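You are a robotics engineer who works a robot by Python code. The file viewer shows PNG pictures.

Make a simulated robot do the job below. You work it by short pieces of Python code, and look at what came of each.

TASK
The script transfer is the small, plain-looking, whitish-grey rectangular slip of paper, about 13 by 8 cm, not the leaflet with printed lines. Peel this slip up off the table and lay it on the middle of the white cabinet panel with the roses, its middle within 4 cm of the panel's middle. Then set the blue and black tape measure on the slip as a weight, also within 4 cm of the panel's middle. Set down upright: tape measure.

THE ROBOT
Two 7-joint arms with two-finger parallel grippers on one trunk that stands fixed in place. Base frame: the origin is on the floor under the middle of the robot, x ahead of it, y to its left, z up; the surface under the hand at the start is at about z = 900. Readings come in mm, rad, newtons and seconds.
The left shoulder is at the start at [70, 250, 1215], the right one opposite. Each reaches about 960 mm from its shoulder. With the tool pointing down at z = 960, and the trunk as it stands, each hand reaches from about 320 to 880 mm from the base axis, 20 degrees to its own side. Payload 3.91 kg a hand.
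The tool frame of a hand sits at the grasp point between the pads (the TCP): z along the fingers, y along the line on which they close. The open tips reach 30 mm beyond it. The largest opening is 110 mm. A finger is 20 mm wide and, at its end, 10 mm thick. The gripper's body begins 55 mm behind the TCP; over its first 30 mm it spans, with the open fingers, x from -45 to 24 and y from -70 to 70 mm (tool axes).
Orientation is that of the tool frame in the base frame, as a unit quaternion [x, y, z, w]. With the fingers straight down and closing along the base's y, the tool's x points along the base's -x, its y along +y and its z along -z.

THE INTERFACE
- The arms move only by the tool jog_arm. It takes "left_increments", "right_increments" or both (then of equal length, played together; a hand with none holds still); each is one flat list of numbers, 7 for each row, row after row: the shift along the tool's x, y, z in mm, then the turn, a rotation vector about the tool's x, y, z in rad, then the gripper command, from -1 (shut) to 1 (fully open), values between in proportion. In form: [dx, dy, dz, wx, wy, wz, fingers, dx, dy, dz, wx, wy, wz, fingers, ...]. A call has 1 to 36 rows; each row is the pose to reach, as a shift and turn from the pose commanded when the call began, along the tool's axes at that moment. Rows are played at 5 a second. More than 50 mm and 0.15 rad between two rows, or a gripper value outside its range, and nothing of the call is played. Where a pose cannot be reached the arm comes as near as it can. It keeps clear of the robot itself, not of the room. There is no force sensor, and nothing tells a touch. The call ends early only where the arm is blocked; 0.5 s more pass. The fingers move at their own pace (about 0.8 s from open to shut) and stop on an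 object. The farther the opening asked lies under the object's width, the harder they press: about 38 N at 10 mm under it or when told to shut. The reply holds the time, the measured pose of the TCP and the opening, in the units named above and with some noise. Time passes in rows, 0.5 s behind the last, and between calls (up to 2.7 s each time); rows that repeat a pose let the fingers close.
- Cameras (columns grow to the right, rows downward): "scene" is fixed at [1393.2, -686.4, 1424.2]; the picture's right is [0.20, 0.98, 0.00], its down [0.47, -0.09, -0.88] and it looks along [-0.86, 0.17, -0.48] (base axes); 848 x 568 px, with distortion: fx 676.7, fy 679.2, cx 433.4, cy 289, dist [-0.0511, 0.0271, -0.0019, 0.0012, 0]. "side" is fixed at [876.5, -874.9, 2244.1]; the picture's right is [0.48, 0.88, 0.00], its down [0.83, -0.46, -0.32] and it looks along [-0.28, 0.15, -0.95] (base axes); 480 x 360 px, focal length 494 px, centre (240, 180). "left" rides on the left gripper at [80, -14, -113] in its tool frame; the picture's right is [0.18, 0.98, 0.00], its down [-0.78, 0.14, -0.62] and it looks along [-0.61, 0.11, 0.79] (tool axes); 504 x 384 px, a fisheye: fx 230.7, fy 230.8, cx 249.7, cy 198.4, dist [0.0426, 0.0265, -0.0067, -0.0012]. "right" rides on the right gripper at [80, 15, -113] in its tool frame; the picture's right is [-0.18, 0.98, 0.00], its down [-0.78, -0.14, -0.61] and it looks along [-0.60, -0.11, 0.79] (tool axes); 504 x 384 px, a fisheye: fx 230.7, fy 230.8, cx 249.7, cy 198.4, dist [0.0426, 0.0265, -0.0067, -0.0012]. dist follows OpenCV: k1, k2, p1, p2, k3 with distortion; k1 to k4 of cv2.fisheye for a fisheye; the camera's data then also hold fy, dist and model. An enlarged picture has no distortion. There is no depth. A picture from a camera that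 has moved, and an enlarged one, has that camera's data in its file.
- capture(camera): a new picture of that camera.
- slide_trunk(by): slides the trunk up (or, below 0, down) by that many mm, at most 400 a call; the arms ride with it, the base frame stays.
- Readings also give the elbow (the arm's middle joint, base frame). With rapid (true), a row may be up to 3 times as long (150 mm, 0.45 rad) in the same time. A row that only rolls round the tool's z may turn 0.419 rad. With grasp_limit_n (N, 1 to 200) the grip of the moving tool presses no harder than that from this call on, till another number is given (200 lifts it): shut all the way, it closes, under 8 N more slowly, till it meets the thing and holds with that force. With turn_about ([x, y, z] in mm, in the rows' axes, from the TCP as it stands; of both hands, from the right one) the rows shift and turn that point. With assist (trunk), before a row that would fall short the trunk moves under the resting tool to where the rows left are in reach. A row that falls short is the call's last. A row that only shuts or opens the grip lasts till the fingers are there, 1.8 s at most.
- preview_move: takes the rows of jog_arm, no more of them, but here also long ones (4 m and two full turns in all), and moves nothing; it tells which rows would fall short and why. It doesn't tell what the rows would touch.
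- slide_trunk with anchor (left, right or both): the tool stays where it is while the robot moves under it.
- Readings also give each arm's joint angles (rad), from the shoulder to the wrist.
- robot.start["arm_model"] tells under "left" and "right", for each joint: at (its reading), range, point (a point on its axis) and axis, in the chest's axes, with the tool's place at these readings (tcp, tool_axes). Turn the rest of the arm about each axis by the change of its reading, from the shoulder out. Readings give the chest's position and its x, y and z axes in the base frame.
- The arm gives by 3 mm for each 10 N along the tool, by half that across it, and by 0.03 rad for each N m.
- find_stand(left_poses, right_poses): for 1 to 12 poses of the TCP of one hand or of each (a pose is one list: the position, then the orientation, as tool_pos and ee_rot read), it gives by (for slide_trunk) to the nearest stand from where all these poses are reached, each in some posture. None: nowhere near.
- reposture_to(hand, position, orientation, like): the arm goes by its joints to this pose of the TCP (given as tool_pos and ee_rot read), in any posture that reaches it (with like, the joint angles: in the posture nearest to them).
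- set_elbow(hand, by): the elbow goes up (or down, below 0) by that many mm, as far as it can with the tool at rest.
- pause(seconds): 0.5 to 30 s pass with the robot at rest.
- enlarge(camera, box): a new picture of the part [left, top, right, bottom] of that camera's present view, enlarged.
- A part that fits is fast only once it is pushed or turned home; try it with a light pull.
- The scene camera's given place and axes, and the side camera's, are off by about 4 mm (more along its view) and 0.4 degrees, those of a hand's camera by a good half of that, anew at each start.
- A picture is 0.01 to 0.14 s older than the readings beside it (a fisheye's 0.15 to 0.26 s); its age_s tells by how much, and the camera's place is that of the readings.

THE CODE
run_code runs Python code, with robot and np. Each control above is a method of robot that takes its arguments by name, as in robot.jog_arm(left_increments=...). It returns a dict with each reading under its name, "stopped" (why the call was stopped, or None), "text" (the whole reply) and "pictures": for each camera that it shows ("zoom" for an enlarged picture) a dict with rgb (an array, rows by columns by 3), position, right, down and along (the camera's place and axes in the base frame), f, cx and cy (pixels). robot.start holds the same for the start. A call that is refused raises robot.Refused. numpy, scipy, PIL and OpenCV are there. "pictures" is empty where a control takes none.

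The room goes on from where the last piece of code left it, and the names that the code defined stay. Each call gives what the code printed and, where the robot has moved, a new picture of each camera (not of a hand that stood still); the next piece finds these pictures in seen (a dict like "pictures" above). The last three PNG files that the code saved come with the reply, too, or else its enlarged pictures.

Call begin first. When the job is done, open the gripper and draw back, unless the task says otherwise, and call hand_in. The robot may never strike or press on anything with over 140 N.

Request:
begin()

```text
The code runs in /workdir/runs/start0.
time: 0.0
left_tool_pos: [574.2, -67.5, 1145.0]
left_ee_rot: [-0.001, 1.0, 0.001, -0.001]
left_grip_width: 109.8
left_joint angles: [1.475, 0.065, -1.112, 1.452, 1.407, -2.004, 1.33]
left_elbow: [470.5, 259.2, 1183.7]
right_tool_pos: [409.8, -587.4, 1204.9]
right_ee_rot: [0.001, 1.0, 0.001, 0.0]
right_grip_width: 110.0
right_joint angles: [1.604, -0.023, 1.11, 1.808, -1.719, -2.011, -1.826]
right_elbow: [468.5, -262.5, 1236.0]
trunk travel left (down, up): [-650.0, 290.0]
chest position: [5.2, -1.4, 1213.9]
chest axes: [[1.0, -0.0002, -0.0044], [0.0002, 1.0, 0.0012], [0.0044, -0.0012, 1.0]]
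at 0 s; pictures: scene, right, left, side
```

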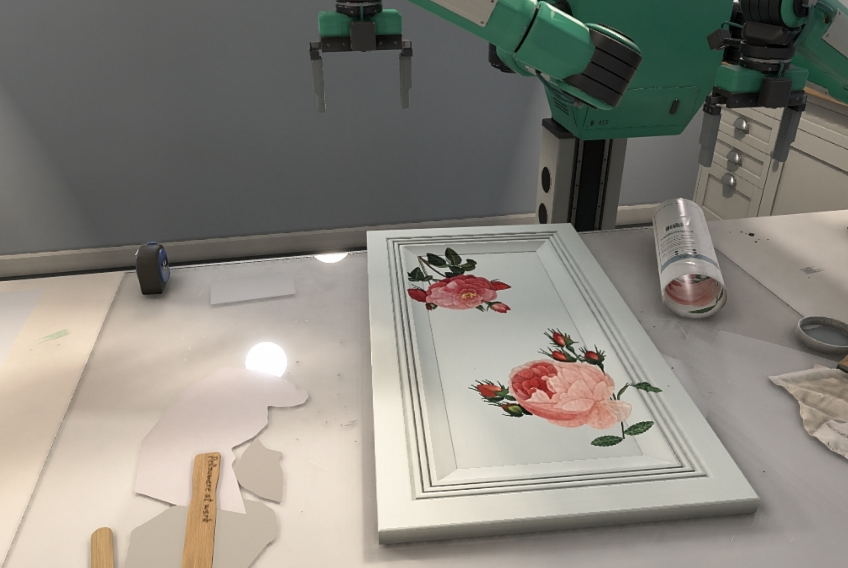

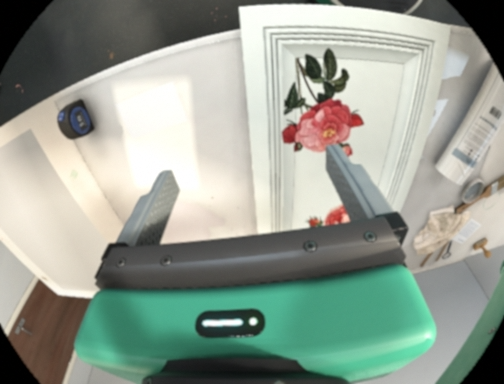

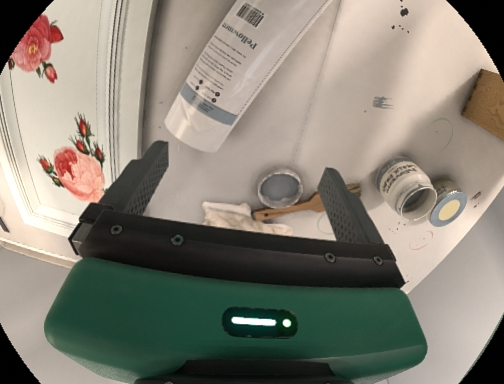

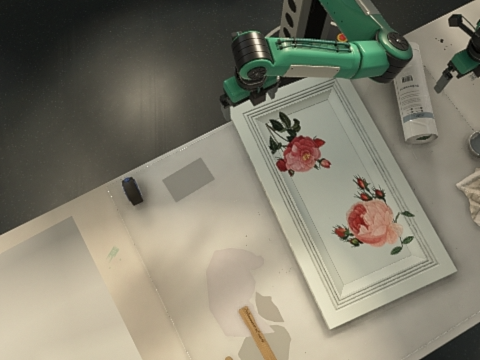

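```python
print(robot.start.keys())
for k,v in robot.start['pictures'].items():
    print(k,{a:b for a,b in v.items() if a!='rgb'})
print(robot.start['arm_model'])
from PIL import Image
r=robot.enlarge(camera='scene',box=[110,220,330,330]);
Image.fromarray(r['pictures']['zoom']['rgb']).save('a.png')
print({a:b for a,b in r['pictures']['zoom'].items() if a!='rgb'})
r=robot.enlarge(camera='side',box=[110,130,230,220]);
Image.fromarray(r['pictures']['zoom']['rgb']).save('b.png')
r=robot.enlarge(camera='right',box=[40,30,250,190]);
Image.fromarray(r['pictures']['zoom']['rgb']).save('c.png')
```

```text
dict_keys(['stopped', 'text', 'time', 'left_tool_pos', 'left_ee_rot', 'left_grip_width', 'left_joint angles', 'left_elbow', 'right_tool_pos', 'right_ee_rot', 'right_grip_width', 'right_joint angles', 'right_elbow', 'trunk travel left (down, up)', 'chest position', 'chest axes', 'pictures', 'arm_model'])
scene {'position': array([1393.2, -686.4, 1424.2]), 'right': array([0.1976, 0.9803, 0.    ]), 'down': array([ 0.4684, -0.0944, -0.8785]), 'along': array([-0.8612,  0.1736, -0.4778]), 'f': 676.7, 'cx': 433.4, 'cy': 289.0, 'fy': 679.2, 'dist': array([-0.0511,  0.0271, -0.0019,  0.0012,  0.    ]), 'model': 'radial', 'age_s': 0.022}
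right {'position': array([ 329.6, -573.8, 1318.2]), 'right': array([1.790e-01, 9.838e-01, 6.000e-04]), 'down': array([ 0.7766, -0.1417,  0.6138]), 'along': array([ 0.604 , -0.1095, -0.7894]), 'f': 230.7, 'cx': 249.7, 'cy': 198.4, 'fy': 230.8, 'dist': array([ 0.0426,  0.0265, -0.0067, -0.0012]), 'model': 'fisheye', 'age_s': 0.163}
left {'position': array([ 494.5,  -79.9, 1259.7]), 'right': array([-0.179 ,  0.9838,  0.0013]), 'down': array([0.7766, 0.1405, 0.6141]), 'along': array([ 0.6041,  0.1109, -0.7892]), 'f': 230.7, 'cx': 249.7, 'cy': 198.4, 'fy': 230.8, 'dist': array([ 0.0426,  0.0265, -0.0067, -0.0012]), 'model': 'fisheye', 'age_s': 0.237}
side {'position': array([ 876.5, -874.9, 2244.1]), 'right': array([0.4817, 0.8763, 0.    ]), 'down': array([ 0.8309, -0.4567, -0.318 ]), 'along': array([-0.2786,  0.1532, -0.9481]), 'f': 494.5, 'cx': 240.0, 'cy': 180.0, 'age_s': 0.024}
{'left': {'at': [1.47533, 0.06458, -1.11247, 1.45281, 1.40604, -2.00434, 1.33012], 'range': [[-1.15192, 2.96706], [-0.40143, 2.56563], [-2.56563, 2.56563], [0.03491, 2.51327], [-2.86234, 2.86234], [-2.00713, 2.00713], [-3.00197, 3.00197]], 'point': [[64.7, 175.9, 0.4], [64.7, 251.5, 0.3], [183.9, 259.2, -10.6], [464.2, 259.4, -27.3], [509.0, 158.5, 19.9], [562.9, -63.1, 126.3], [563.4, -63.1, 71.3]], 'axis': [[0.0, -1.0, 0.0012], [0.091, 0.0012, 0.9958], [-0.9938, -0.0644, 0.0909], [-0.0532, -0.4427, -0.8951], [-0.2142, 0.8806, -0.4227], [-0.9708, -0.2396, -0.0071], [-0.0076, 0.0012, 1.0]], 'slides': [False, False, False, False, False, False, False], 'tcp': [564.4, -63.3, -63.7], 'tool_axes': [[-1.0, -0.0012, -0.0076], [-0.0012, 1.0, -0.0012], [0.0076, -0.0012, -1.0]]}, 'right': {'at': [1.60466, -0.02251, 1.10985, 1.80799, -1.7195, -2.01044, -1.82492], 'range': [[-1.15192, 2.96706], [-0.40143, 2.56563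], [-2.56563, 2.56563], [0.03491, 2.51327], [-2.86234, 2.86234], [-2.00713, 2.00713], [-3.00197, 3.00197]], 'point': [[64.7, -172.9, 0.8], [64.7, -248.5, 0.9], [184.6, -245.8, 5.5], [464.4, -257.4, 25.1], [456.4, -364.7, 78.3], [398.1, -584.9, 185.2], [398.5, -585.0, 130.2]], 'axis': [[0.0, -1.0, 0.0012], [0.0383, -0.0012, -0.9993], [0.999, 0.0226, 0.0382], [0.0443, -0.4458, -0.894], [-0.2316, -0.8751, 0.4249], [-0.9676, 0.2522, -0.008], [0.0079, -0.0013, -1.0]], 'slides': [False, False, False, False, False, False, False], 'tcp': [399.6, -585.2, -4.8], 'tool_axes': [[-1.0, 0.0008, -0.0079], [0.0008, 1.0, -0.0013], [0.0079, -0.0013, -1.0]]}}
{'position': array([1393.2, -686.4, 1424.2]), 'right': array([0.1976, 0.9803, 0.    ]), 'down': array([ 0.4684, -0.0944, -0.8785]), 'along': array([-0.8612,  0.1736, -0.4778]), 'f': 2562.1, 'cx': 1239.9, 'cy': 338.0, 'age_s': 0.022}
at 0 s; pictures: a.png, b.png, c.png
```

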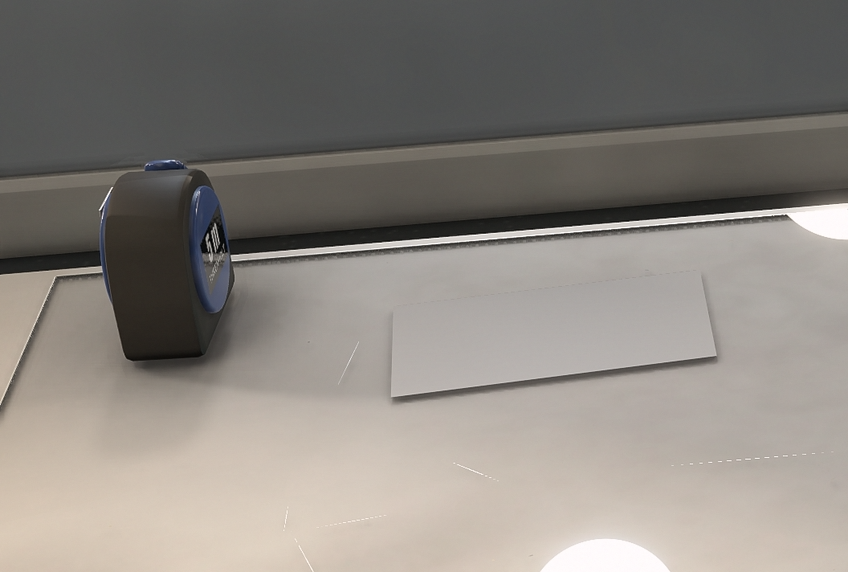

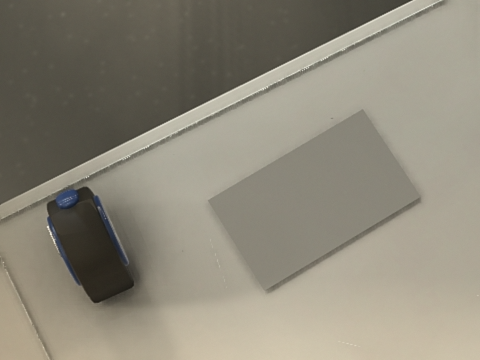

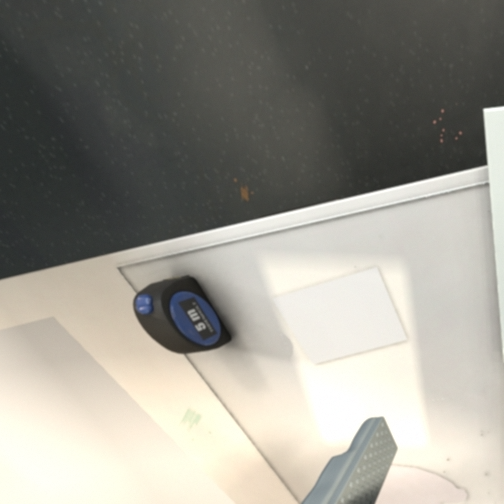

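```python
import cv2
from scipy.spatial.transform import Rotation as Rot
def ray(p,u,v):
    f=p['f']; fy=p.get('fy',f)
    K=np.array([[f,0,p['cx']],[0,fy,p['cy']],[0,0,1.]])
    m=p.get('model')
    pt=np.array([[[u,v]]],float)
    if m=='fisheye':
        x,y=cv2.fisheye.undistortPoints(pt,K,np.array(p['dist'],float)).ravel()
    elif m=='radial':
        x,y=cv2.undistortPoints(pt,K,np.array(p['dist'],float)).ravel()
    else:
        x,y=(u-p['cx'])/f,(v-p['cy'])/fy
    d=np.array(p['right'])*x+np.array(p['down'])*y+np.array(p['along'])
    return np.array(p['position'],float),d/np.linalg.norm(d)
def onz(p,u,v,z):
    o,d=ray(p,u,v); return o+d*(z-o[2])/d[2]
def proj(p,P):
    P=np.atleast_2d(np.array(P,float))-p['position']
    c=np.stack([P@p['right'],P@p['down'],P@p['along']],1)
    f=p['f']; fy=p.get('fy',f)
    K=np.array([[f,0,p['cx']],[0,fy,p['cy']],[0,0,1.]])
    m=p.get('model')
    if m=='fisheye':
        return cv2.fisheye.projectPoints(c[None],np.zeros(3),np.zeros(3),K,np.array(p['dist'],float))[0][0]
    D=np.array(p['dist'],float) if m=='radial' else np.zeros(5)
    return cv2.projectPoints(c,np.zeros(3),np.zeros(3),K,D)[0][:,0]
def tri(obs):
    A=np.zeros((3,3));b=np.zeros(3);rs=[]
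    for p,u,v in obs:
        o,d=ray(p,u,v);M=np.eye(3)-np.outer(d,d);A+=M;b+=M@o;rs.append((o,M))
    X=np.linalg.solve(A,b)
    return X,[round(float(np.linalg.norm(M@(X-o))),1) for o,M in rs]
def zoom(cam,box,name=None):
    r=robot.enlarge(camera=cam,box=[int(b) for b in box]);p=r['pictures']['zoom']
    if name: Image.fromarray(p['rgb']).save(name)
    return p
np.set_printoptions(precision=1,suppress=True)
zs=zoom('scene',[195,255,315,325],'a.png')
zd=zoom('side',[150,148,230,208],'b.png')
zr=zoom('right',[135,95,225,165],'c.png')
for z in (zs,zd,zr): print(z['rgb'].shape,{a:b for a,b in z.items() if a!='rgb'})
```

```text
(572, 848, 3) {'position': array([1393.2, -686.4, 1424.2]), 'right': array([0.2, 1. , 0. ]), 'down': array([ 0.5, -0.1, -0.9]), 'along': array([-0.9,  0.2, -0.5]), 'f': 4721.4, 'cx': 1675.8, 'cy': 277.8, 'age_s': 0.022}
(360, 480, 3) {'position': array([ 876.5, -874.9, 2244.1]), 'right': array([0.5, 0.9, 0. ]), 'down': array([ 0.8, -0.5, -0.3]), 'along': array([-0.3,  0.2, -0.9]), 'f': 2967.3, 'cx': 540.0, 'cy': 192.0, 'age_s': 0.024}
(504, 504, 3) {'position': array([ 329.6, -573.8, 1318.2]), 'right': array([0.2, 1. , 0. ]), 'down': array([ 0.8, -0.1,  0.6]), 'along': array([ 0.6, -0.1, -0.8]), 'f': 1091.3, 'cx': 622.0, 'cy': 611.8, 'age_s': 0.163}
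at 0 s; pictures: a.png, b.png, c.png
```

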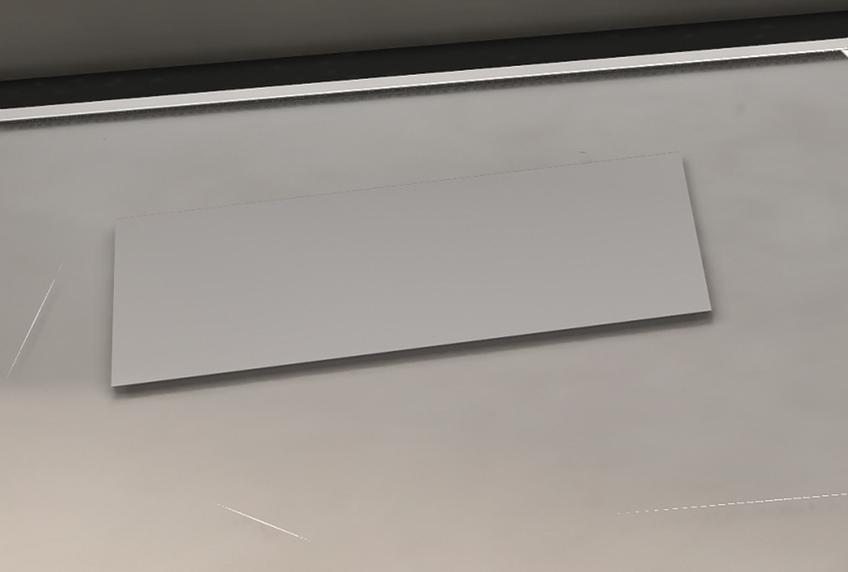

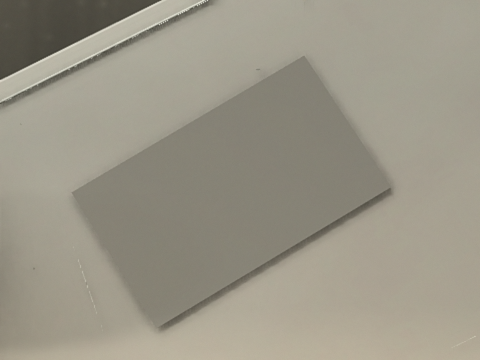

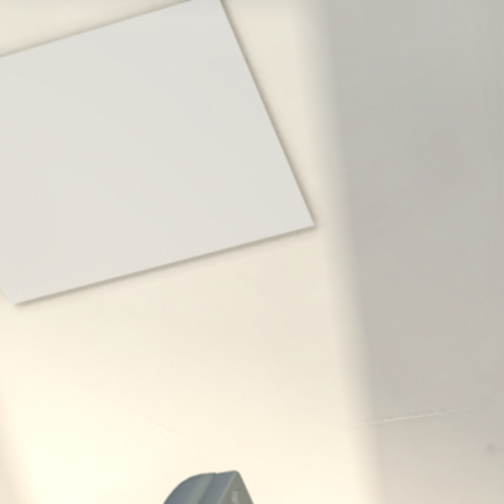

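```python
zr2=zoom('right',[115,75,215,160],'c.png')
S=robot.start['pictures']
c_s=[(116,219),(682,152),(711,310),(111,386)]
c_d=[(72,192),(304,56),(391,187),(159,326)]
for a,b in zip(c_s,c_d):
    print(tri([(zs,*a),(zd,*b)]), onz(zs,*a,900), onz(zd,*b,900))
print(tri([(zs,711,310),(zd,391,187),(zr,314,225)]),tri([(zs,111,386),(zd,159,326),(zr,17,303)]))
print('panel')
for a,b in zip([(367,231),(571,224),(759,498),(379,530)],[(229,108),(341,59),(456,270),(329,329)]):
    print(tri([(S['scene'],*a),(S['side'],*b)]))
```

```text
(array([ 379.1, -851.3,  915.9]), [2.7, 2.7]) [ 346.4 -853.8  900. ] [ 373.8 -853.6  900. ]
(array([ 371. , -723.2,  916.1]), [3.1, 3.1]) [ 337.3 -721.3  900. ] [ 365.4 -724.5  900. ]
(array([ 449.5, -717.9,  915.4]), [2.8, 2.8]) [ 419.8 -716.   900. ] [ 445.  -718.9  900. ]
(array([ 457.8, -845.2,  915.3]), [2.1, 2.1]) [ 428.9 -848.   900. ] [ 453.5 -846.9  900. ]
(array([ 444.4, -715.5,  909.1]), [3.7, 5.5, 4.7]) (array([ 452.7, -843.2,  907.4]), [5.0, 4.8, 6.1])
panel
(array([ 282.2, -584.1,  938. ]), [0.8, 0.8])
(array([ 295.2, -201.8,  924.9]), [0.2, 0.2])
(array([ 986.1, -280. ,  928.8]), [2.7, 2.7])
(array([ 949.9, -652.5,  928.2]), [3.9, 3.9])
at 0 s; pictures: c.png
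```

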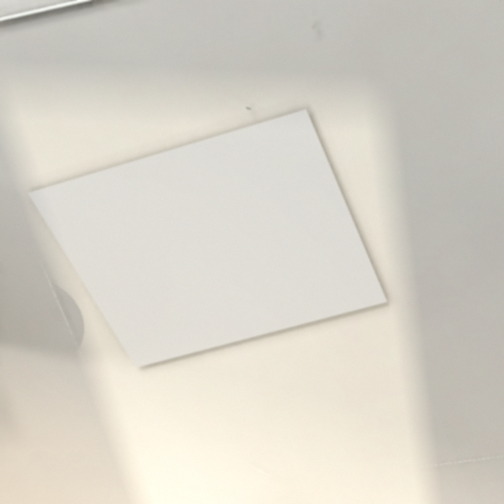

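```python
from scipy.spatial.transform import Slerp
st=robot.start
cmd={h:[np.array(st[h+'_tool_pos'],float),Rot.from_quat(st[h+'_ee_rot']),1.0] for h in('left','right')}
last=st
RD=Rot.from_quat([0,1,0,0])
def down(yaw=0): return Rot.from_euler('z',yaw,degrees=True)*RD
def sync(h='right',r=None):
    r=r or last
    cmd[h][0]=np.array(r[h+'_tool_pos'],float);cmd[h][1]=Rot.from_quat(r[h+'_ee_rot'])
def g_of(w): return float(np.clip(w/55.-1,-1,1))
def rows_for(h,poses):
    p0,R0,_=cmd[h];out=[]
    for p,R,g in poses:
        out+=list(R0.inv().apply(np.array(p,float)-p0))+list((R0.inv()*R).as_rotvec())+[g]
    return [float(x) for x in out]
def play(poses,h='right',quiet=False,**kw):
    global last
    for i in range(0,len(poses),36):
        ch=poses[i:i+36]
        r=robot.jog_arm(**{h+'_increments':rows_for(h,ch)},**kw);last=r
        cmd[h]=[np.array(ch[-1][0],float),ch[-1][1],ch[-1][2]]
        if r['stopped']:
            print('STOPPED',r['stopped'],r['text']);sync(h);break
    if not quiet: rep(h)
    return r
def rep(h='right'):
    r=last
    e=(Rot.from_quat(r[h+'_ee_rot'])*cmd[h][1].inv()).as_rotvec()
    print('t',r['time'],'pos',r[h+'_tool_pos'],'err',np.round(np.array(r[h+'_tool_pos'])-cmd[h][0],1),'rot err mrad',np.round(e*1000),'w',r[h+'_grip_width'])
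def path(p=None,R=None,g=None,h='right',step=30,astep=0.1,n=None,frm=None):
    p0,R0,g0=frm or cmd[h]
    p=p0 if p is None else np.array(p,float);R=R0 if R is None else R;g=g0 if g is None else g
    rv=(R0.inv()*R).as_rotvec()
    n=n or max(1,int(np.ceil(max(np.linalg.norm(p-p0)/step,np.linalg.norm(rv)/astep))))
    return [(p0+(p-p0)*k/n,R0*Rot.from_rotvec(rv*k/n),g0+(g-g0)*k/n) for k in range(1,n+1)]
def move(p=None,R=None,g=None,h='right',step=30,astep=0.1,n=None,hold=0,quiet=False,**kw):
    ps=path(p,R,g,h,step,astep,n);ps+=[ps[-1]]*hold
    return play(ps,h,quiet,**kw)
def prev(p=None,R=None,h='right'):
    ps=path(p,R,None,h,40,0.14)
    r=robot.preview_move(**{h+'_increments':rows_for(h,ps)});print(r['text']);return r
def cap(cam,name=None):
    p=robot.capture(camera=cam)['pictures'][cam]
    if name: Image.fromarray(p['rgb']).save(name)
    return p
prev([400,-785,1080],down(0))
move([400,-785,1080],down(0),hold=2)
print(last['text'])
V=[cap('right')]
```

```text
every row is in reach
t 2.9 pos [398.5, -785.2, 1083.6] err [-1.5 -0.2  3.6] rot err mrad [2. 2. 0.] w 110.0
time: 2.9
left_tool_pos: [574.2, -67.4, 1144.8]
left_ee_rot: [-0.001, 1.0, 0.001, -0.001]
left_grip_width: 109.8
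left_joint angles: [1.477, 0.066, -1.112, 1.452, 1.407, -2.005, 1.33]
left_elbow: [470.6, 257.1, 1184.4]
right_tool_pos: [398.5, -785.2, 1083.6]
right_ee_rot: [0.0, 1.0, 0.001, -0.001]
right_grip_width: 110.0
right_joint angles: [1.682, 0.374, 1.503, 1.349, -1.663, -1.621, -1.728]
right_elbow: [432.5, -414.8, 1259.2]
right joints allow a turn about the tool's z of: [4.712, -1.222]
trunk travel left (down, up): [-650.0, 290.0]
chest position: [3.8, -1.7, 1213.7]
chest axes: [[1.0, 0.0, -0.0043], [0.0, 1.0, 0.0019], [0.0043, -0.0019, 1.0]]
at 3 s; pictures: scene, right, side
```

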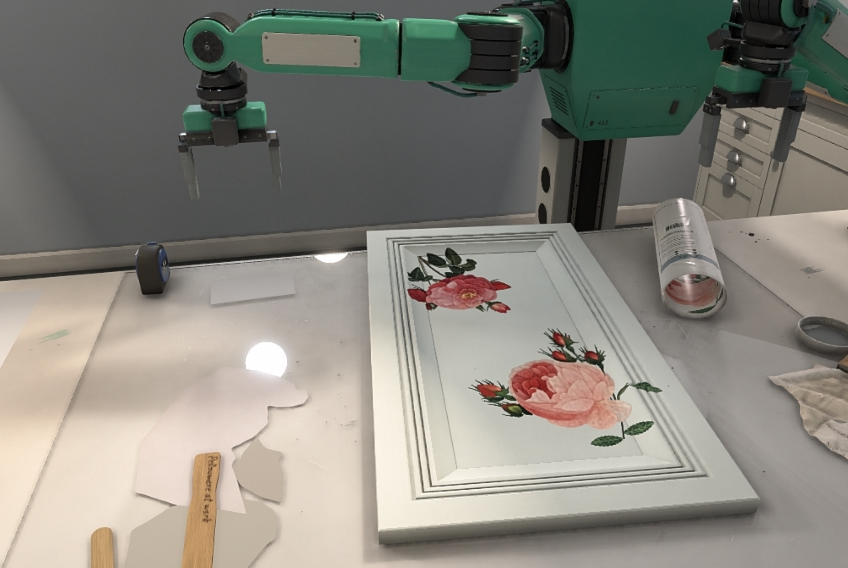

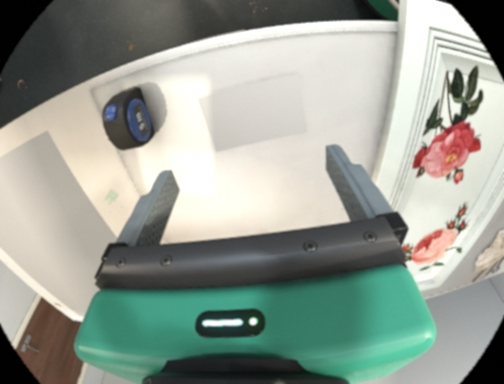

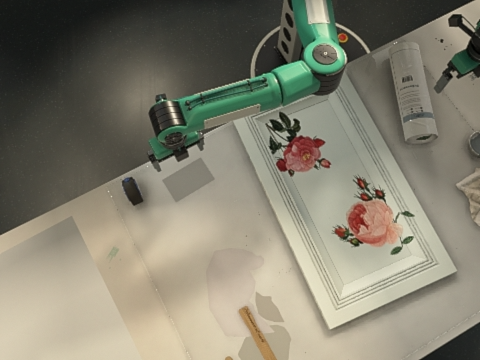

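```python
robot.pause(seconds=0.5)
Z=[]
Z.append(zoom('right',[185,55,325,165],'a.png'))
sync()
move([400,-785,1000],down(0),hold=3)
Z.append(zoom('right',[150,55,370,225],'b.png'))
V.append(cap('right'))
move([330,-785,1010],down(0),hold=3)
V.append(cap('right'))
Z.append(zoom('right',[150,105,370,265],'c.png'))
```

```text
t 4.9 pos [400.1, -783.1, 997.5] err [ 0.1  1.9 -2.5] rot err mrad [ 2.  2. -2.] w 110.0
t 6.1 pos [330.6, -785.9, 1008.4] err [ 0.6 -0.9 -1.6] rot err mrad [ 2.  2. -2.] w 110.0
at 6 s; pictures: scene, right, side, a.png, b.png, c.png
```

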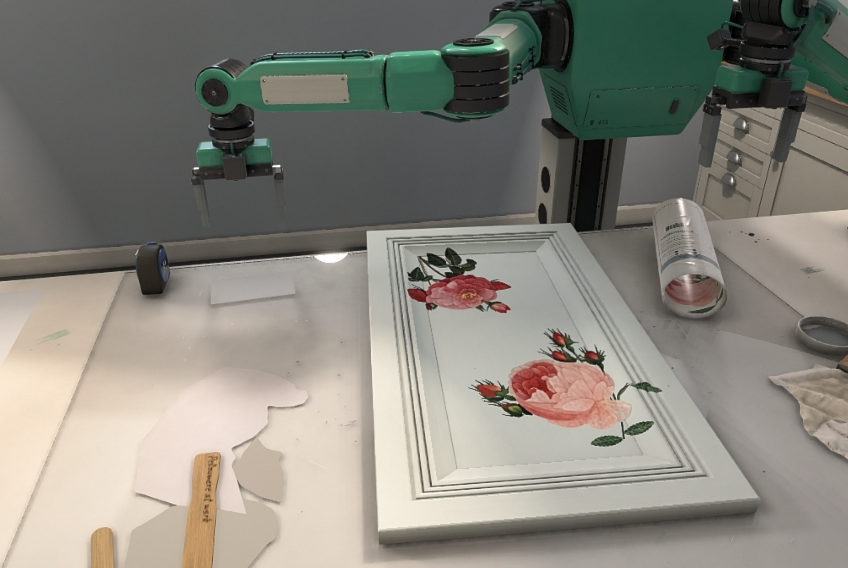

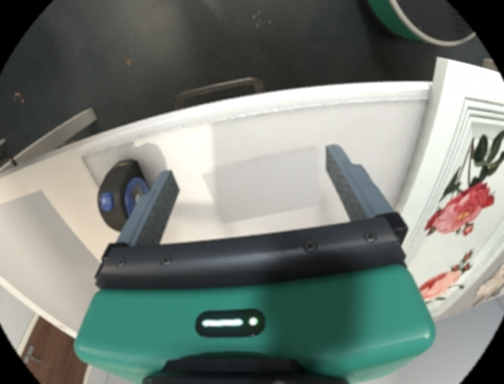

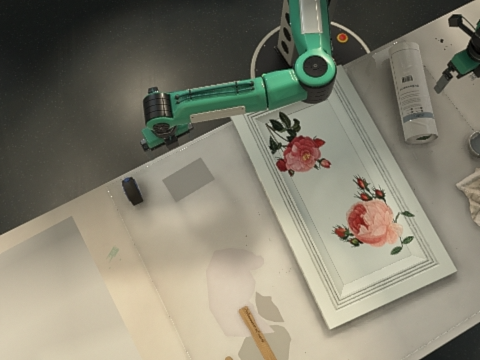

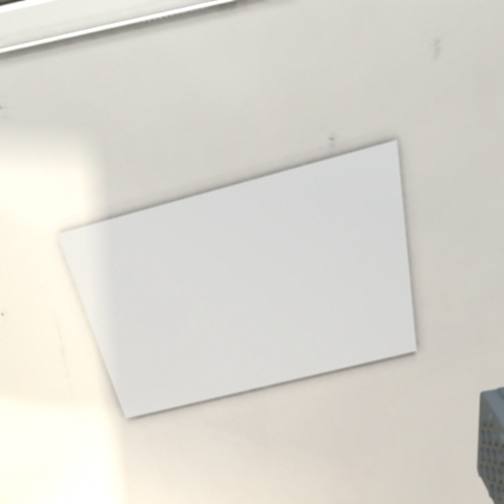

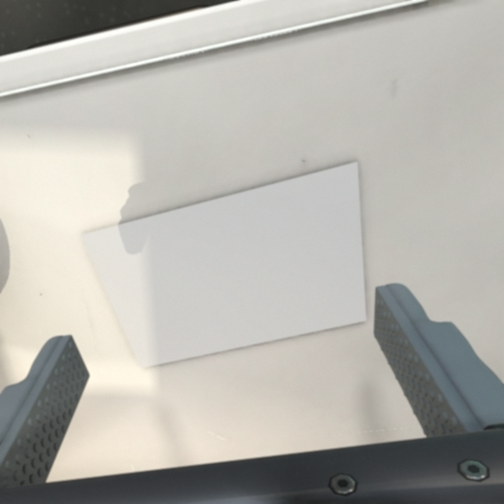

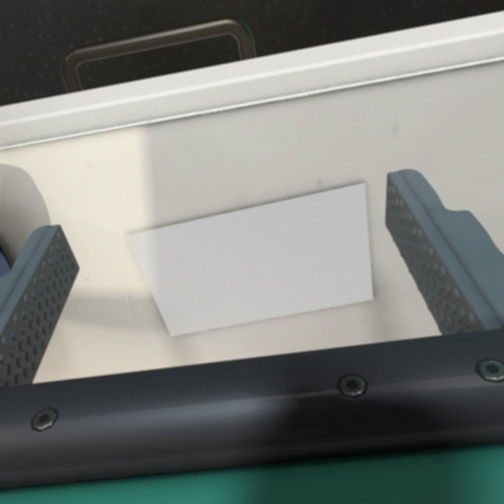

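```python
C=[[(58,233),(397,140),(416,350),(126,417)],[(81,233),(357,162),(366,321),(145,367)],[(127,233),(365,182),(373,299),(171,335)]]
Cr=[(29,190),(307,110),(386,300),(141,367)]
cor=[]
for i in range(4):
    X,e=tri([(Z[k],*C[k][i]) for k in range(3)]+[(zr2,*Cr[i])]);cor.append(X);print(X,e)
cor=np.array(cor);print(cor.mean(0),[np.linalg.norm(cor[i]-cor[(i+1)%4]) for i in range(4)])
# marks on table
print(tri([(Z[0],331,139),(Z[1],303,160),(Z[2],320,181),(zr2,248,108)]))
print(tri([(Z[0],437,48),(Z[1],394,86),(Z[2],396,129),(zr2,318,31)]))
# glass edge and table edge
for u,v in [(0,95),(200,52),(420,3)]: print('glass edge',onz(Z[1],u,v,900))
for u,v in [(0,148),(250,102),(500,59)]: print('glass edge',onz(Z[2],u,v,900))
for u,v in [(0,106),(250,60),(500,12)]: print('table edge',onz(Z[2],u,v,897))
# finger tips in the tool frame
print(Z[2]['position'])
```

```text
[ 374.  -847.7  899.7] [2.1, 1.5, 0.9, 1.2]
[ 366.5 -718.1  900. ] [1.9, 1.3, 0.9, 1.0]
[ 445.4 -713.4  901.6] [1.8, 1.6, 1.0, 1.4]
[ 455.3 -842.5  898. ] [1.0, 1.0, 1.4, 1.0]
[ 410.3 -780.4  899.8] [np.float64(129.8275534175665), np.float64(79.02547767355655), np.float64(129.52082424668882), np.float64(81.55970089062465)]
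(array([ 361.6, -741.2,  900.4]), [2.0, 1.3, 1.0, 1.1])
(array([ 341.8, -703.3,  898.7]), [1.9, 1.1, 0.9, 1.0])
glass edge [ 316.7 -860.4  900. ]
glass edge [ 317.8 -778.4  900. ]
glass edge [ 318.5 -696.9  900. ]
glass edge [ 315.1 -893.8  900. ]
glass edge [ 315.4 -770.4  900. ]
glass edge [ 317.  -660.3  900. ]
table edge [ 297.  -885.9  897. ]
table edge [ 298.4 -767.7  897. ]
table edge [ 298.9 -662.   897. ]
[ 248.4 -770.3 1121.8]
at 6 s; pictures: none, as the robot has not moved
```

```python
SC=np.array([410.3,-780.4]);YS=3.8
move([SC[0],SC[1],1000],down(YS),g=g_of(64),hold=2)
move([SC[0],SC[1],945],down(YS),step=15,hold=3)
p=zoom('right',[170,90,350,250],'a.png')
q=zoom('scene',[180,220,320,320],'b.png')
```

```text
t 7.3 pos [408.8, -778.4, 999.1] err [-1.5  2.  -0.9] rot err mrad [-2.  2. -2.] w 64.2
t 9.0 pos [411.6, -781.1, 943.3] err [ 1.3 -0.7 -1.7] rot err mrad [-4.  2. -0.] w 64.2
at 9 s; pictures: scene, right, side, a.png, b.png
```

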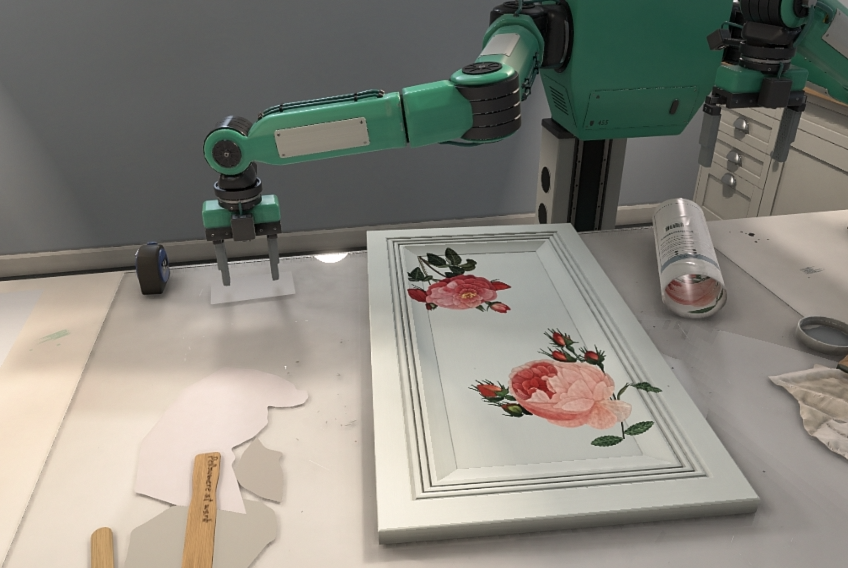

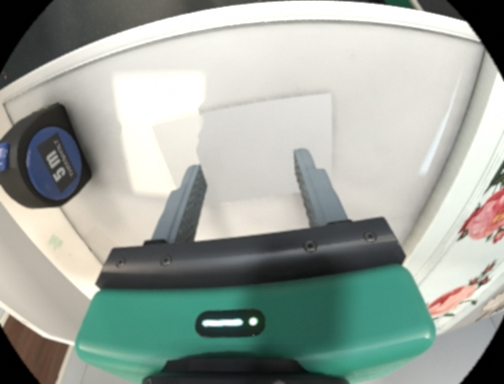

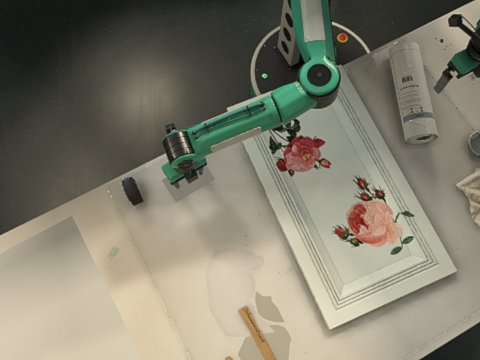

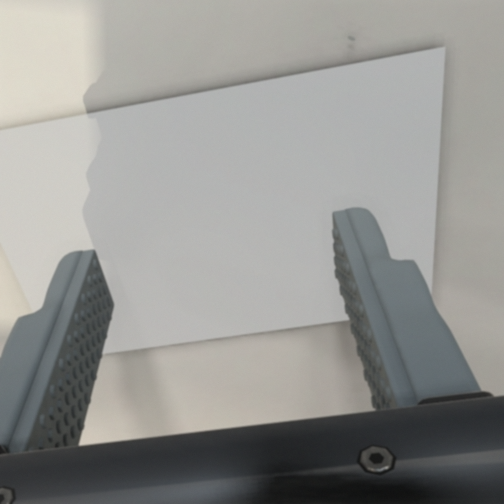

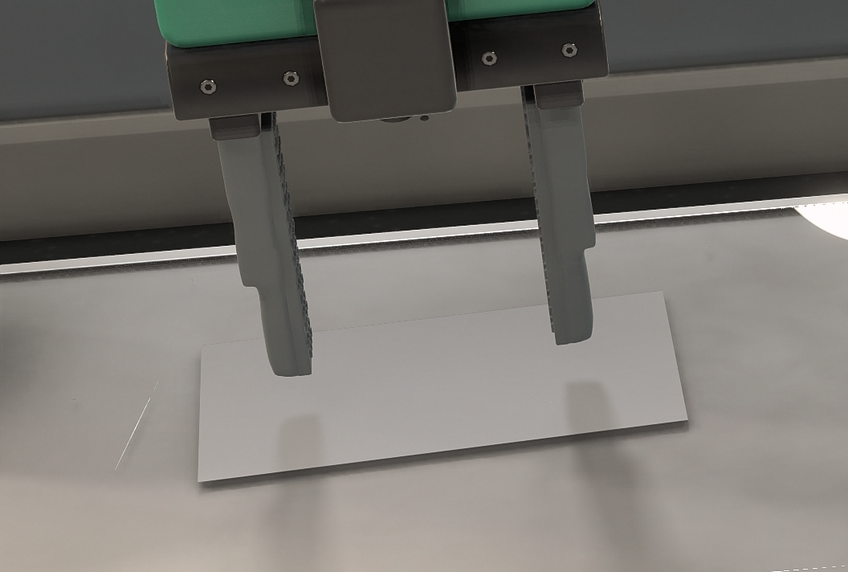

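```python
for z in [940,937,935,933.5,932,930.5,929]:
    move([SC[0]-1,SC[1]+0.5,z],hold=1)
    if last['right_tool_pos'][2]-z>1.0: break
p=zoom('right',[140,80,360,250],'a.png')
q=zoom('scene',[180,220,320,320],'b.png')
```

```text
t 9.7 pos [409.9, -778.7, 936.9] err [ 0.6  1.2 -3.1] rot err mrad [-4. -0. -2.] w 64.2
t 10.2 pos [410.7, -778.6, 934.3] err [ 1.4  1.3 -2.7] rot err mrad [-4.  2. -0.] w 64.2
t 11.0 pos [410.0, -779.0, 933.4] err [ 0.7  0.9 -1.6] rot err mrad [-4.  2. -2.] w 64.2
t 11.5 pos [409.1, -780.6, 930.9] err [-0.2 -0.7 -2.6] rot err mrad [-4.  2. -2.] w 64.2
t 12.0 pos [410.2, -778.8, 931.2] err [ 0.9  1.1 -0.8] rot err mrad [-4.  2. -0.] w 64.3
t 12.5 pos [409.8, -778.6, 931.1] err [0.5 1.3 0.6] rot err mrad [-2. -0. -0.] w 64.3
t 13.0 pos [409.8, -778.9, 931.1] err [0.5 1.  2.1] rot err mrad [-2. -0. -0.] w 64.4
at 13 s; pictures: scene, right, side, a.png, b.png
```

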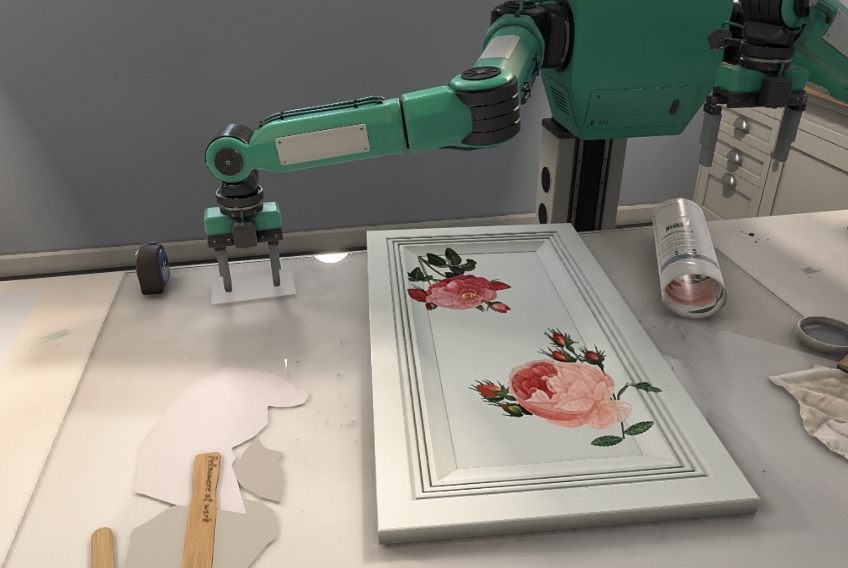

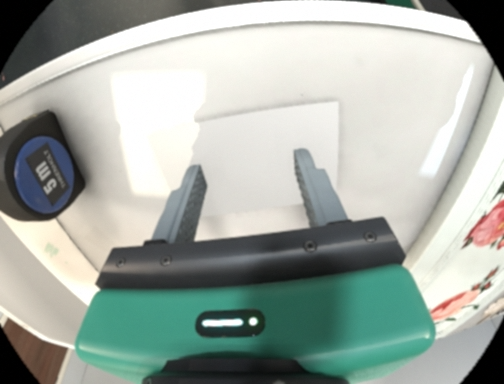

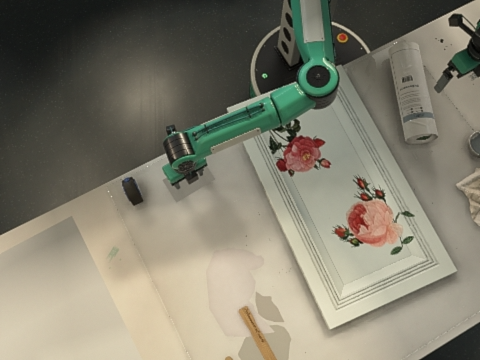

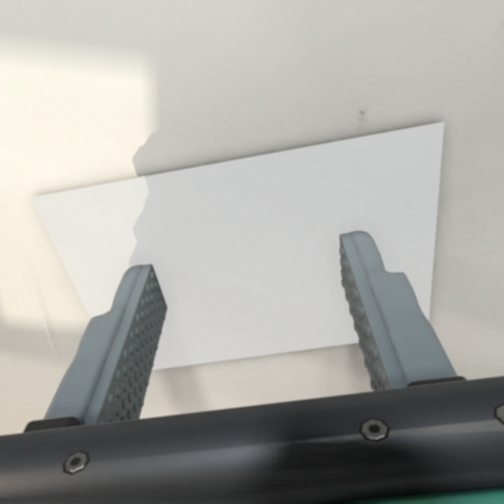

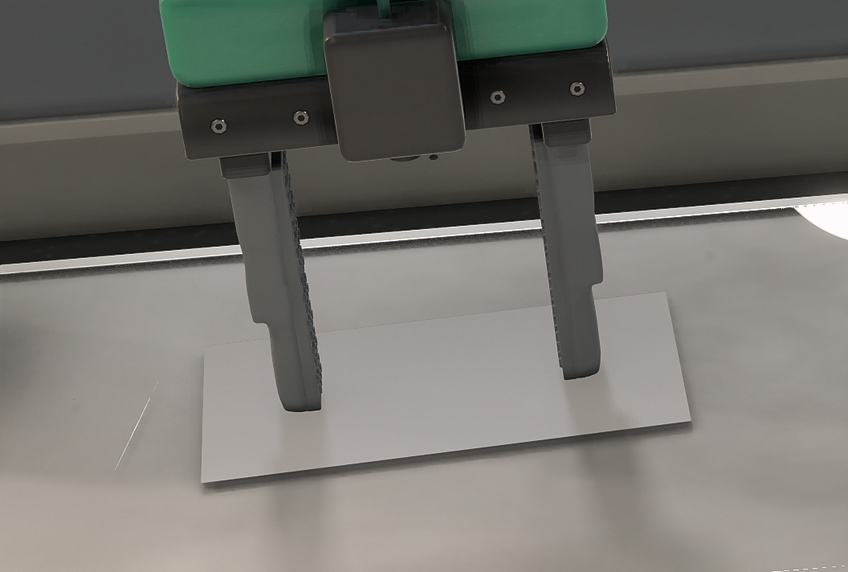

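```python
move([SC[0]-1,SC[1]+0.5,930],hold=0)
move(g=g_of(52),n=3,hold=2)
p=zoom('right',[140,80,360,250],'a.png')
q=zoom('scene',[180,220,320,320],'b.png')
```

```text
t 13.4 pos [409.8, -779.0, 931.1] err [0.5 0.9 1.1] rot err mrad [-2. -0. -0.] w 64.4
t 15.0 pos [409.8, -780.1, 930.2] err [ 0.5 -0.2  0.2] rot err mrad [-2.  2. -2.] w 51.8
at 15 s; pictures: scene, right, side, a.png, b.png
```

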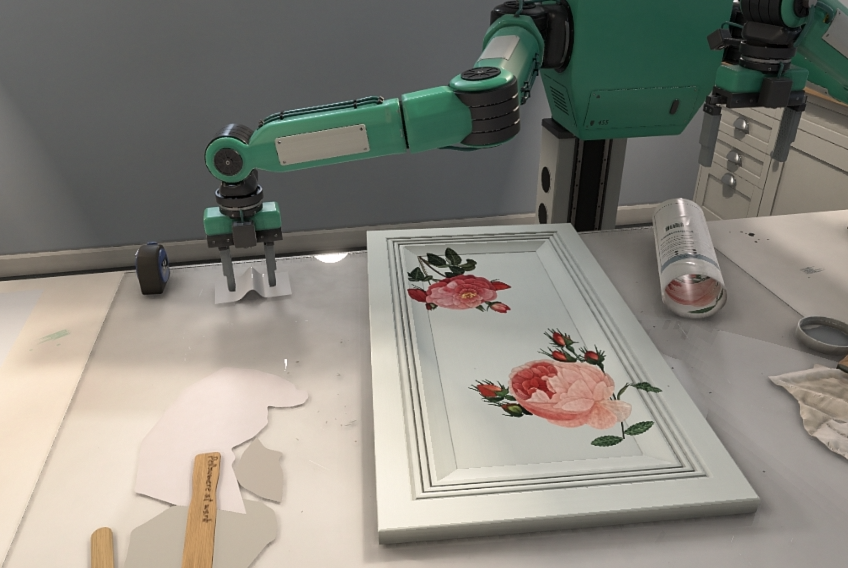

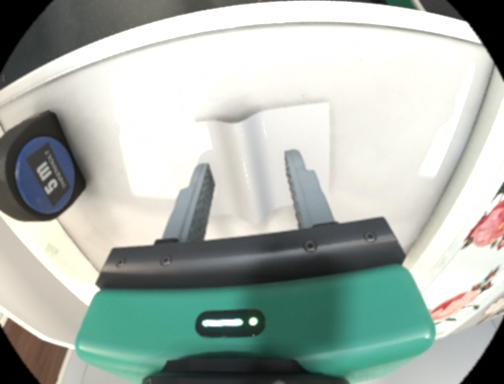

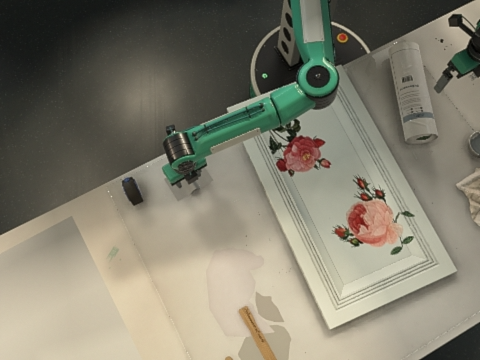

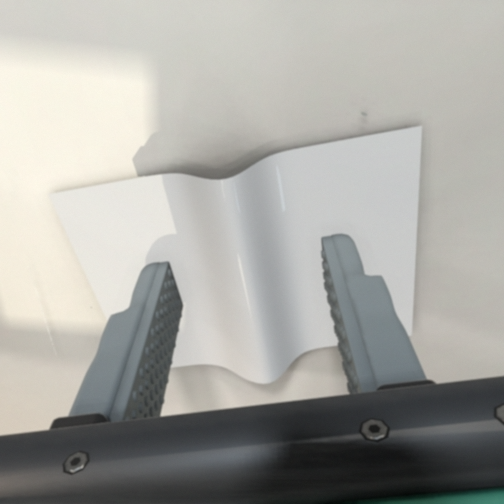

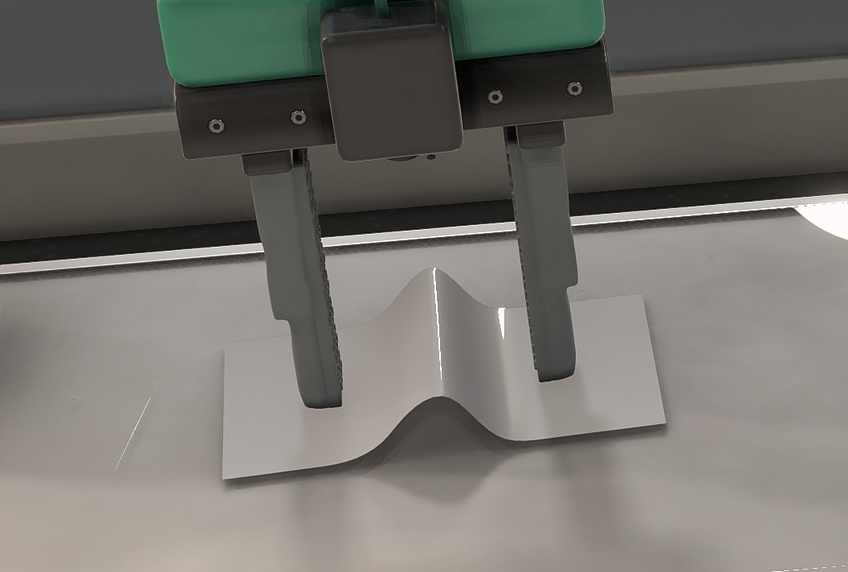

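```python
move(g=g_of(30),n=5,hold=1)
q=zoom('scene',[200,230,300,320],'a.png')
move(g=g_of(16),n=4,hold=2)
q=zoom('scene',[200,230,300,320],'b.png')
p=zoom('right',[170,90,330,240],'c.png')
```

```text
t 17.6 pos [409.7, -779.8, 930.3] err [0.4 0.1 0.3] rot err mrad [-4. -0. -2.] w 30.2
t 20.1 pos [409.9, -780.1, 930.2] err [ 0.6 -0.2  0.2] rot err mrad [-2.  2. -2.] w 15.9
at 20 s; pictures: scene, right, side, a.png, b.png, c.png
```

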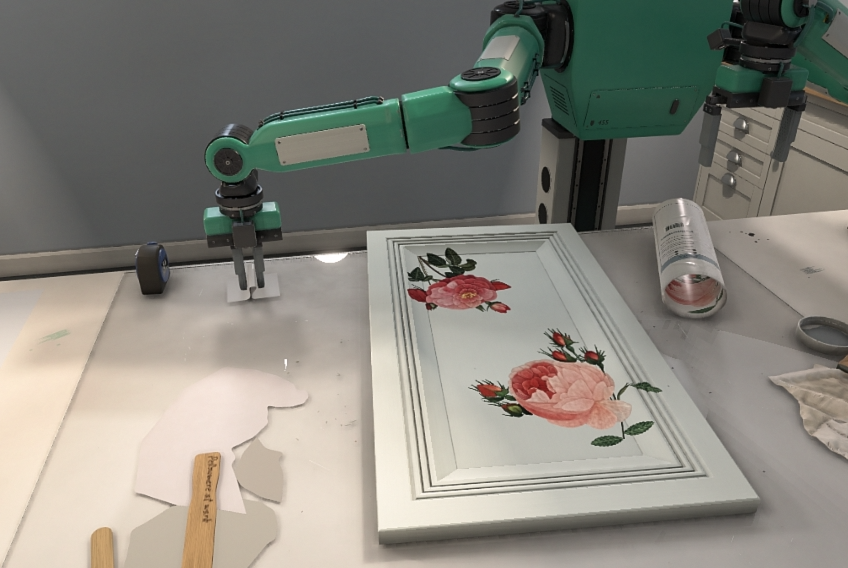

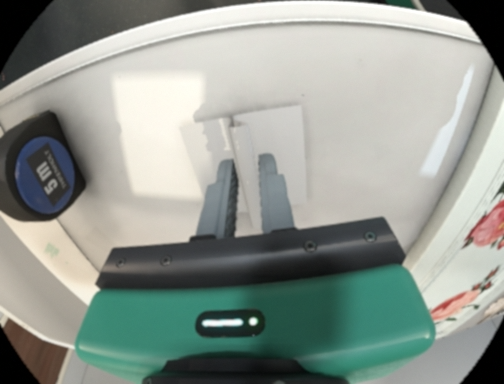

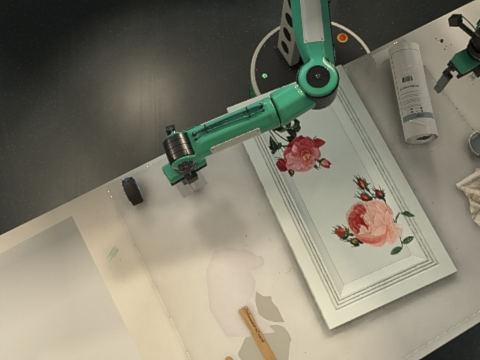

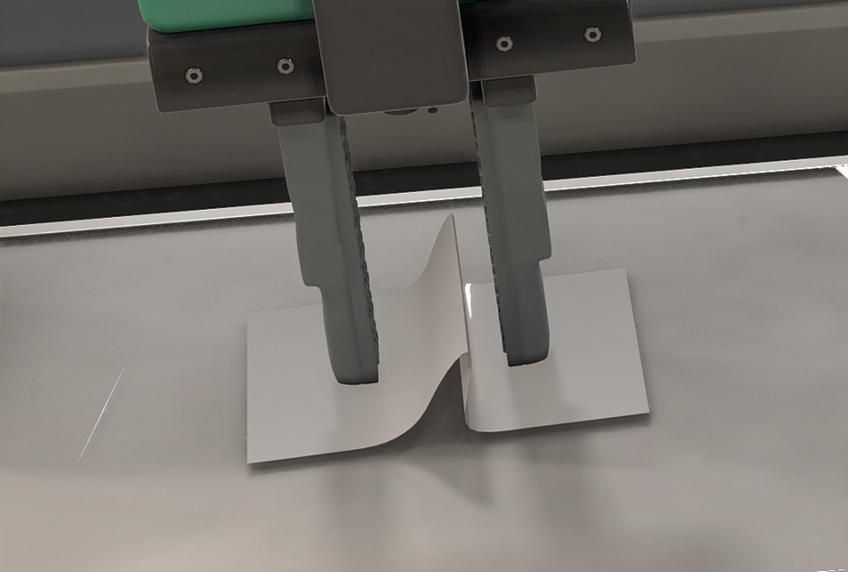

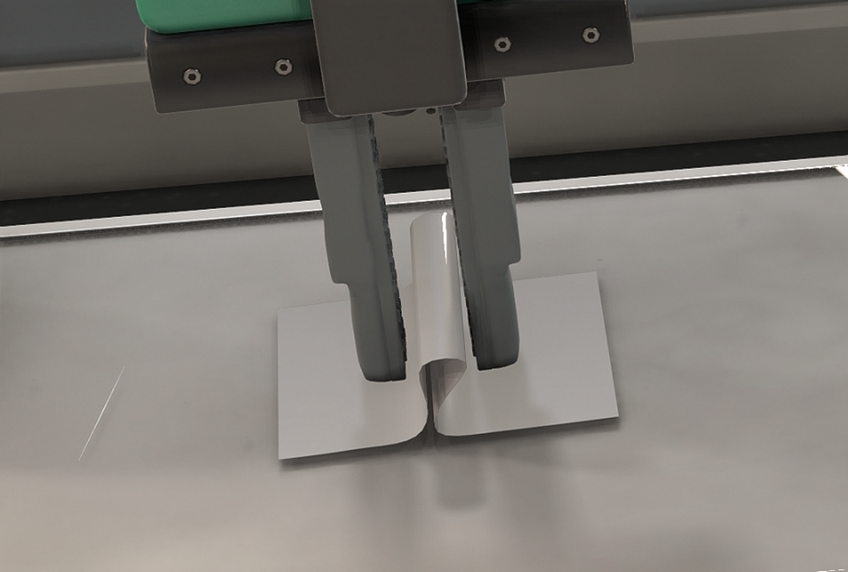

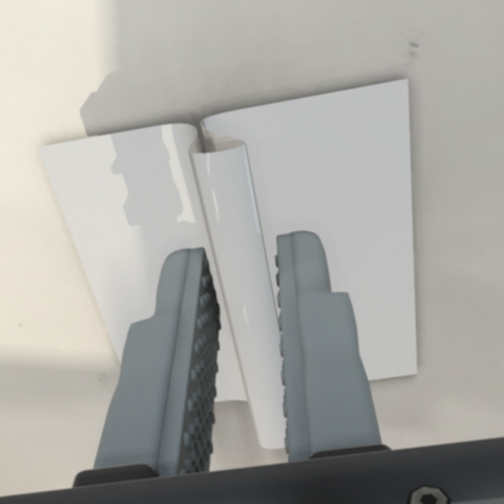

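```python
move([SC[0]-1,SC[1]+0.5,931],g=g_of(11),n=2,hold=1)
move(g=g_of(6),n=1,hold=3)
q=zoom('scene',[210,240,290,315],'b.png')
p=zoom('right',[190,100,310,240],'c.png')
```

```text
t 21.2 pos [410.1, -779.4, 931.3] err [0.8 0.5 0.3] rot err mrad [-2. -2. -4.] w 11.9
t 22.4 pos [410.2, -779.0, 931.5] err [0.9 0.9 0.5] rot err mrad [ 0. -2. -4.] w 7.8
at 22 s; pictures: scene, right, side, b.png, c.png
```

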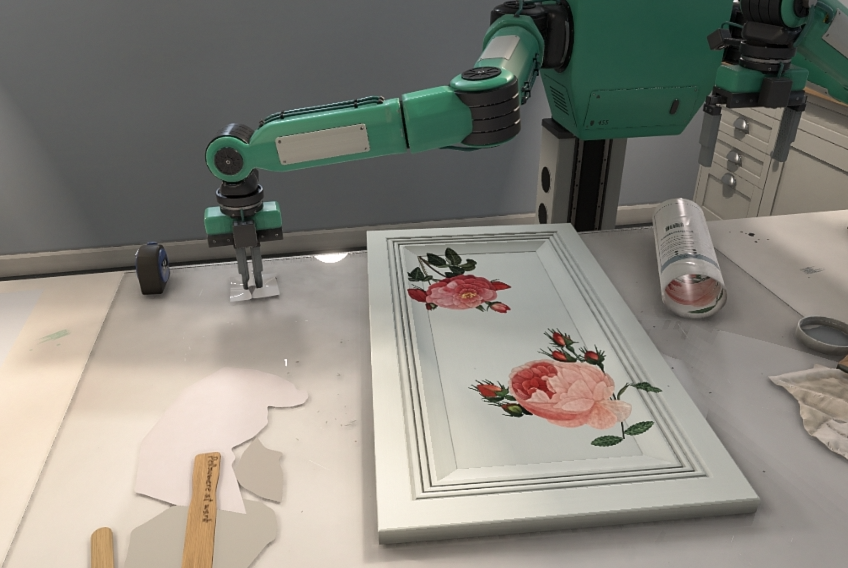

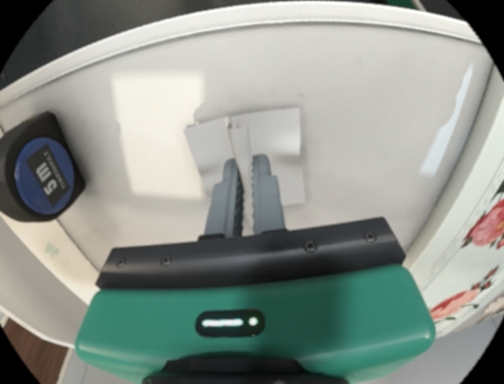

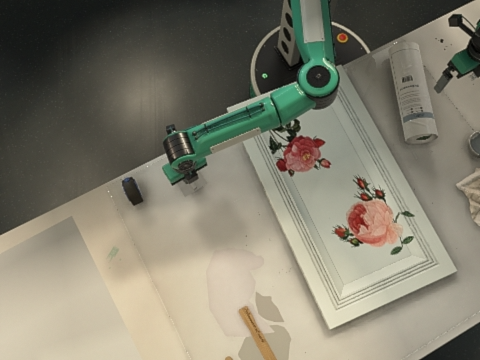

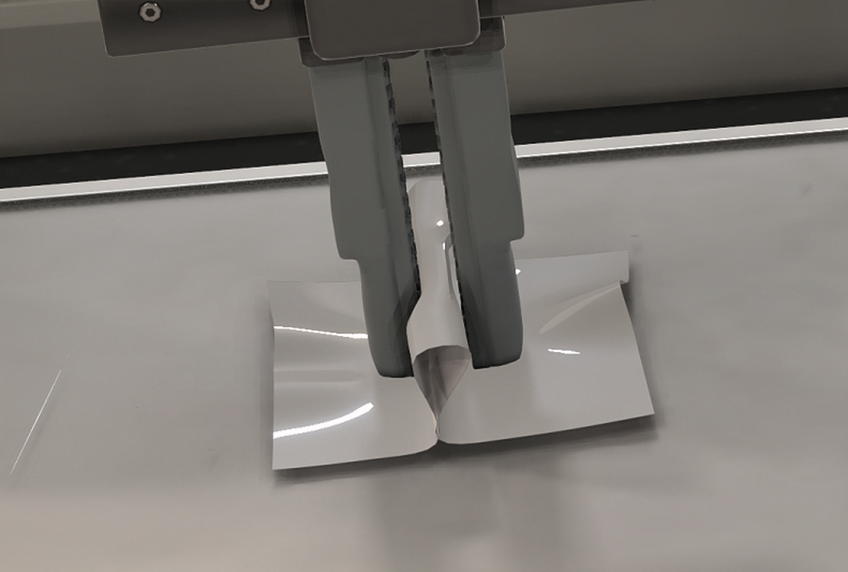

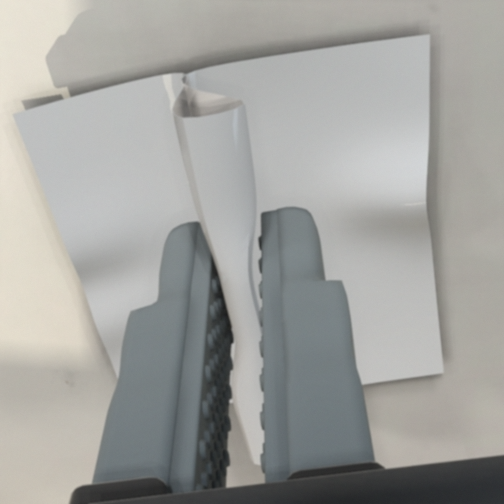

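```python
move([SC[0]-1,SC[1]+0.5,940],step=2,hold=0)
move([SC[0]-1,SC[1]+0.5,958],step=4,hold=2)
q=zoom('scene',[205,225,295,315],'b.png')
p=zoom('right',[170,90,330,240],'c.png')
```

```text
t 23.9 pos [410.5, -779.0, 937.2] err [ 1.2  0.9 -2.8] rot err mrad [-8. -0. -2.] w 6.0
t 25.3 pos [409.4, -779.6, 955.2] err [ 0.1  0.3 -2.8] rot err mrad [-8. -0. -2.] w 6.0
at 25 s; pictures: scene, right, side, b.png, c.png
```

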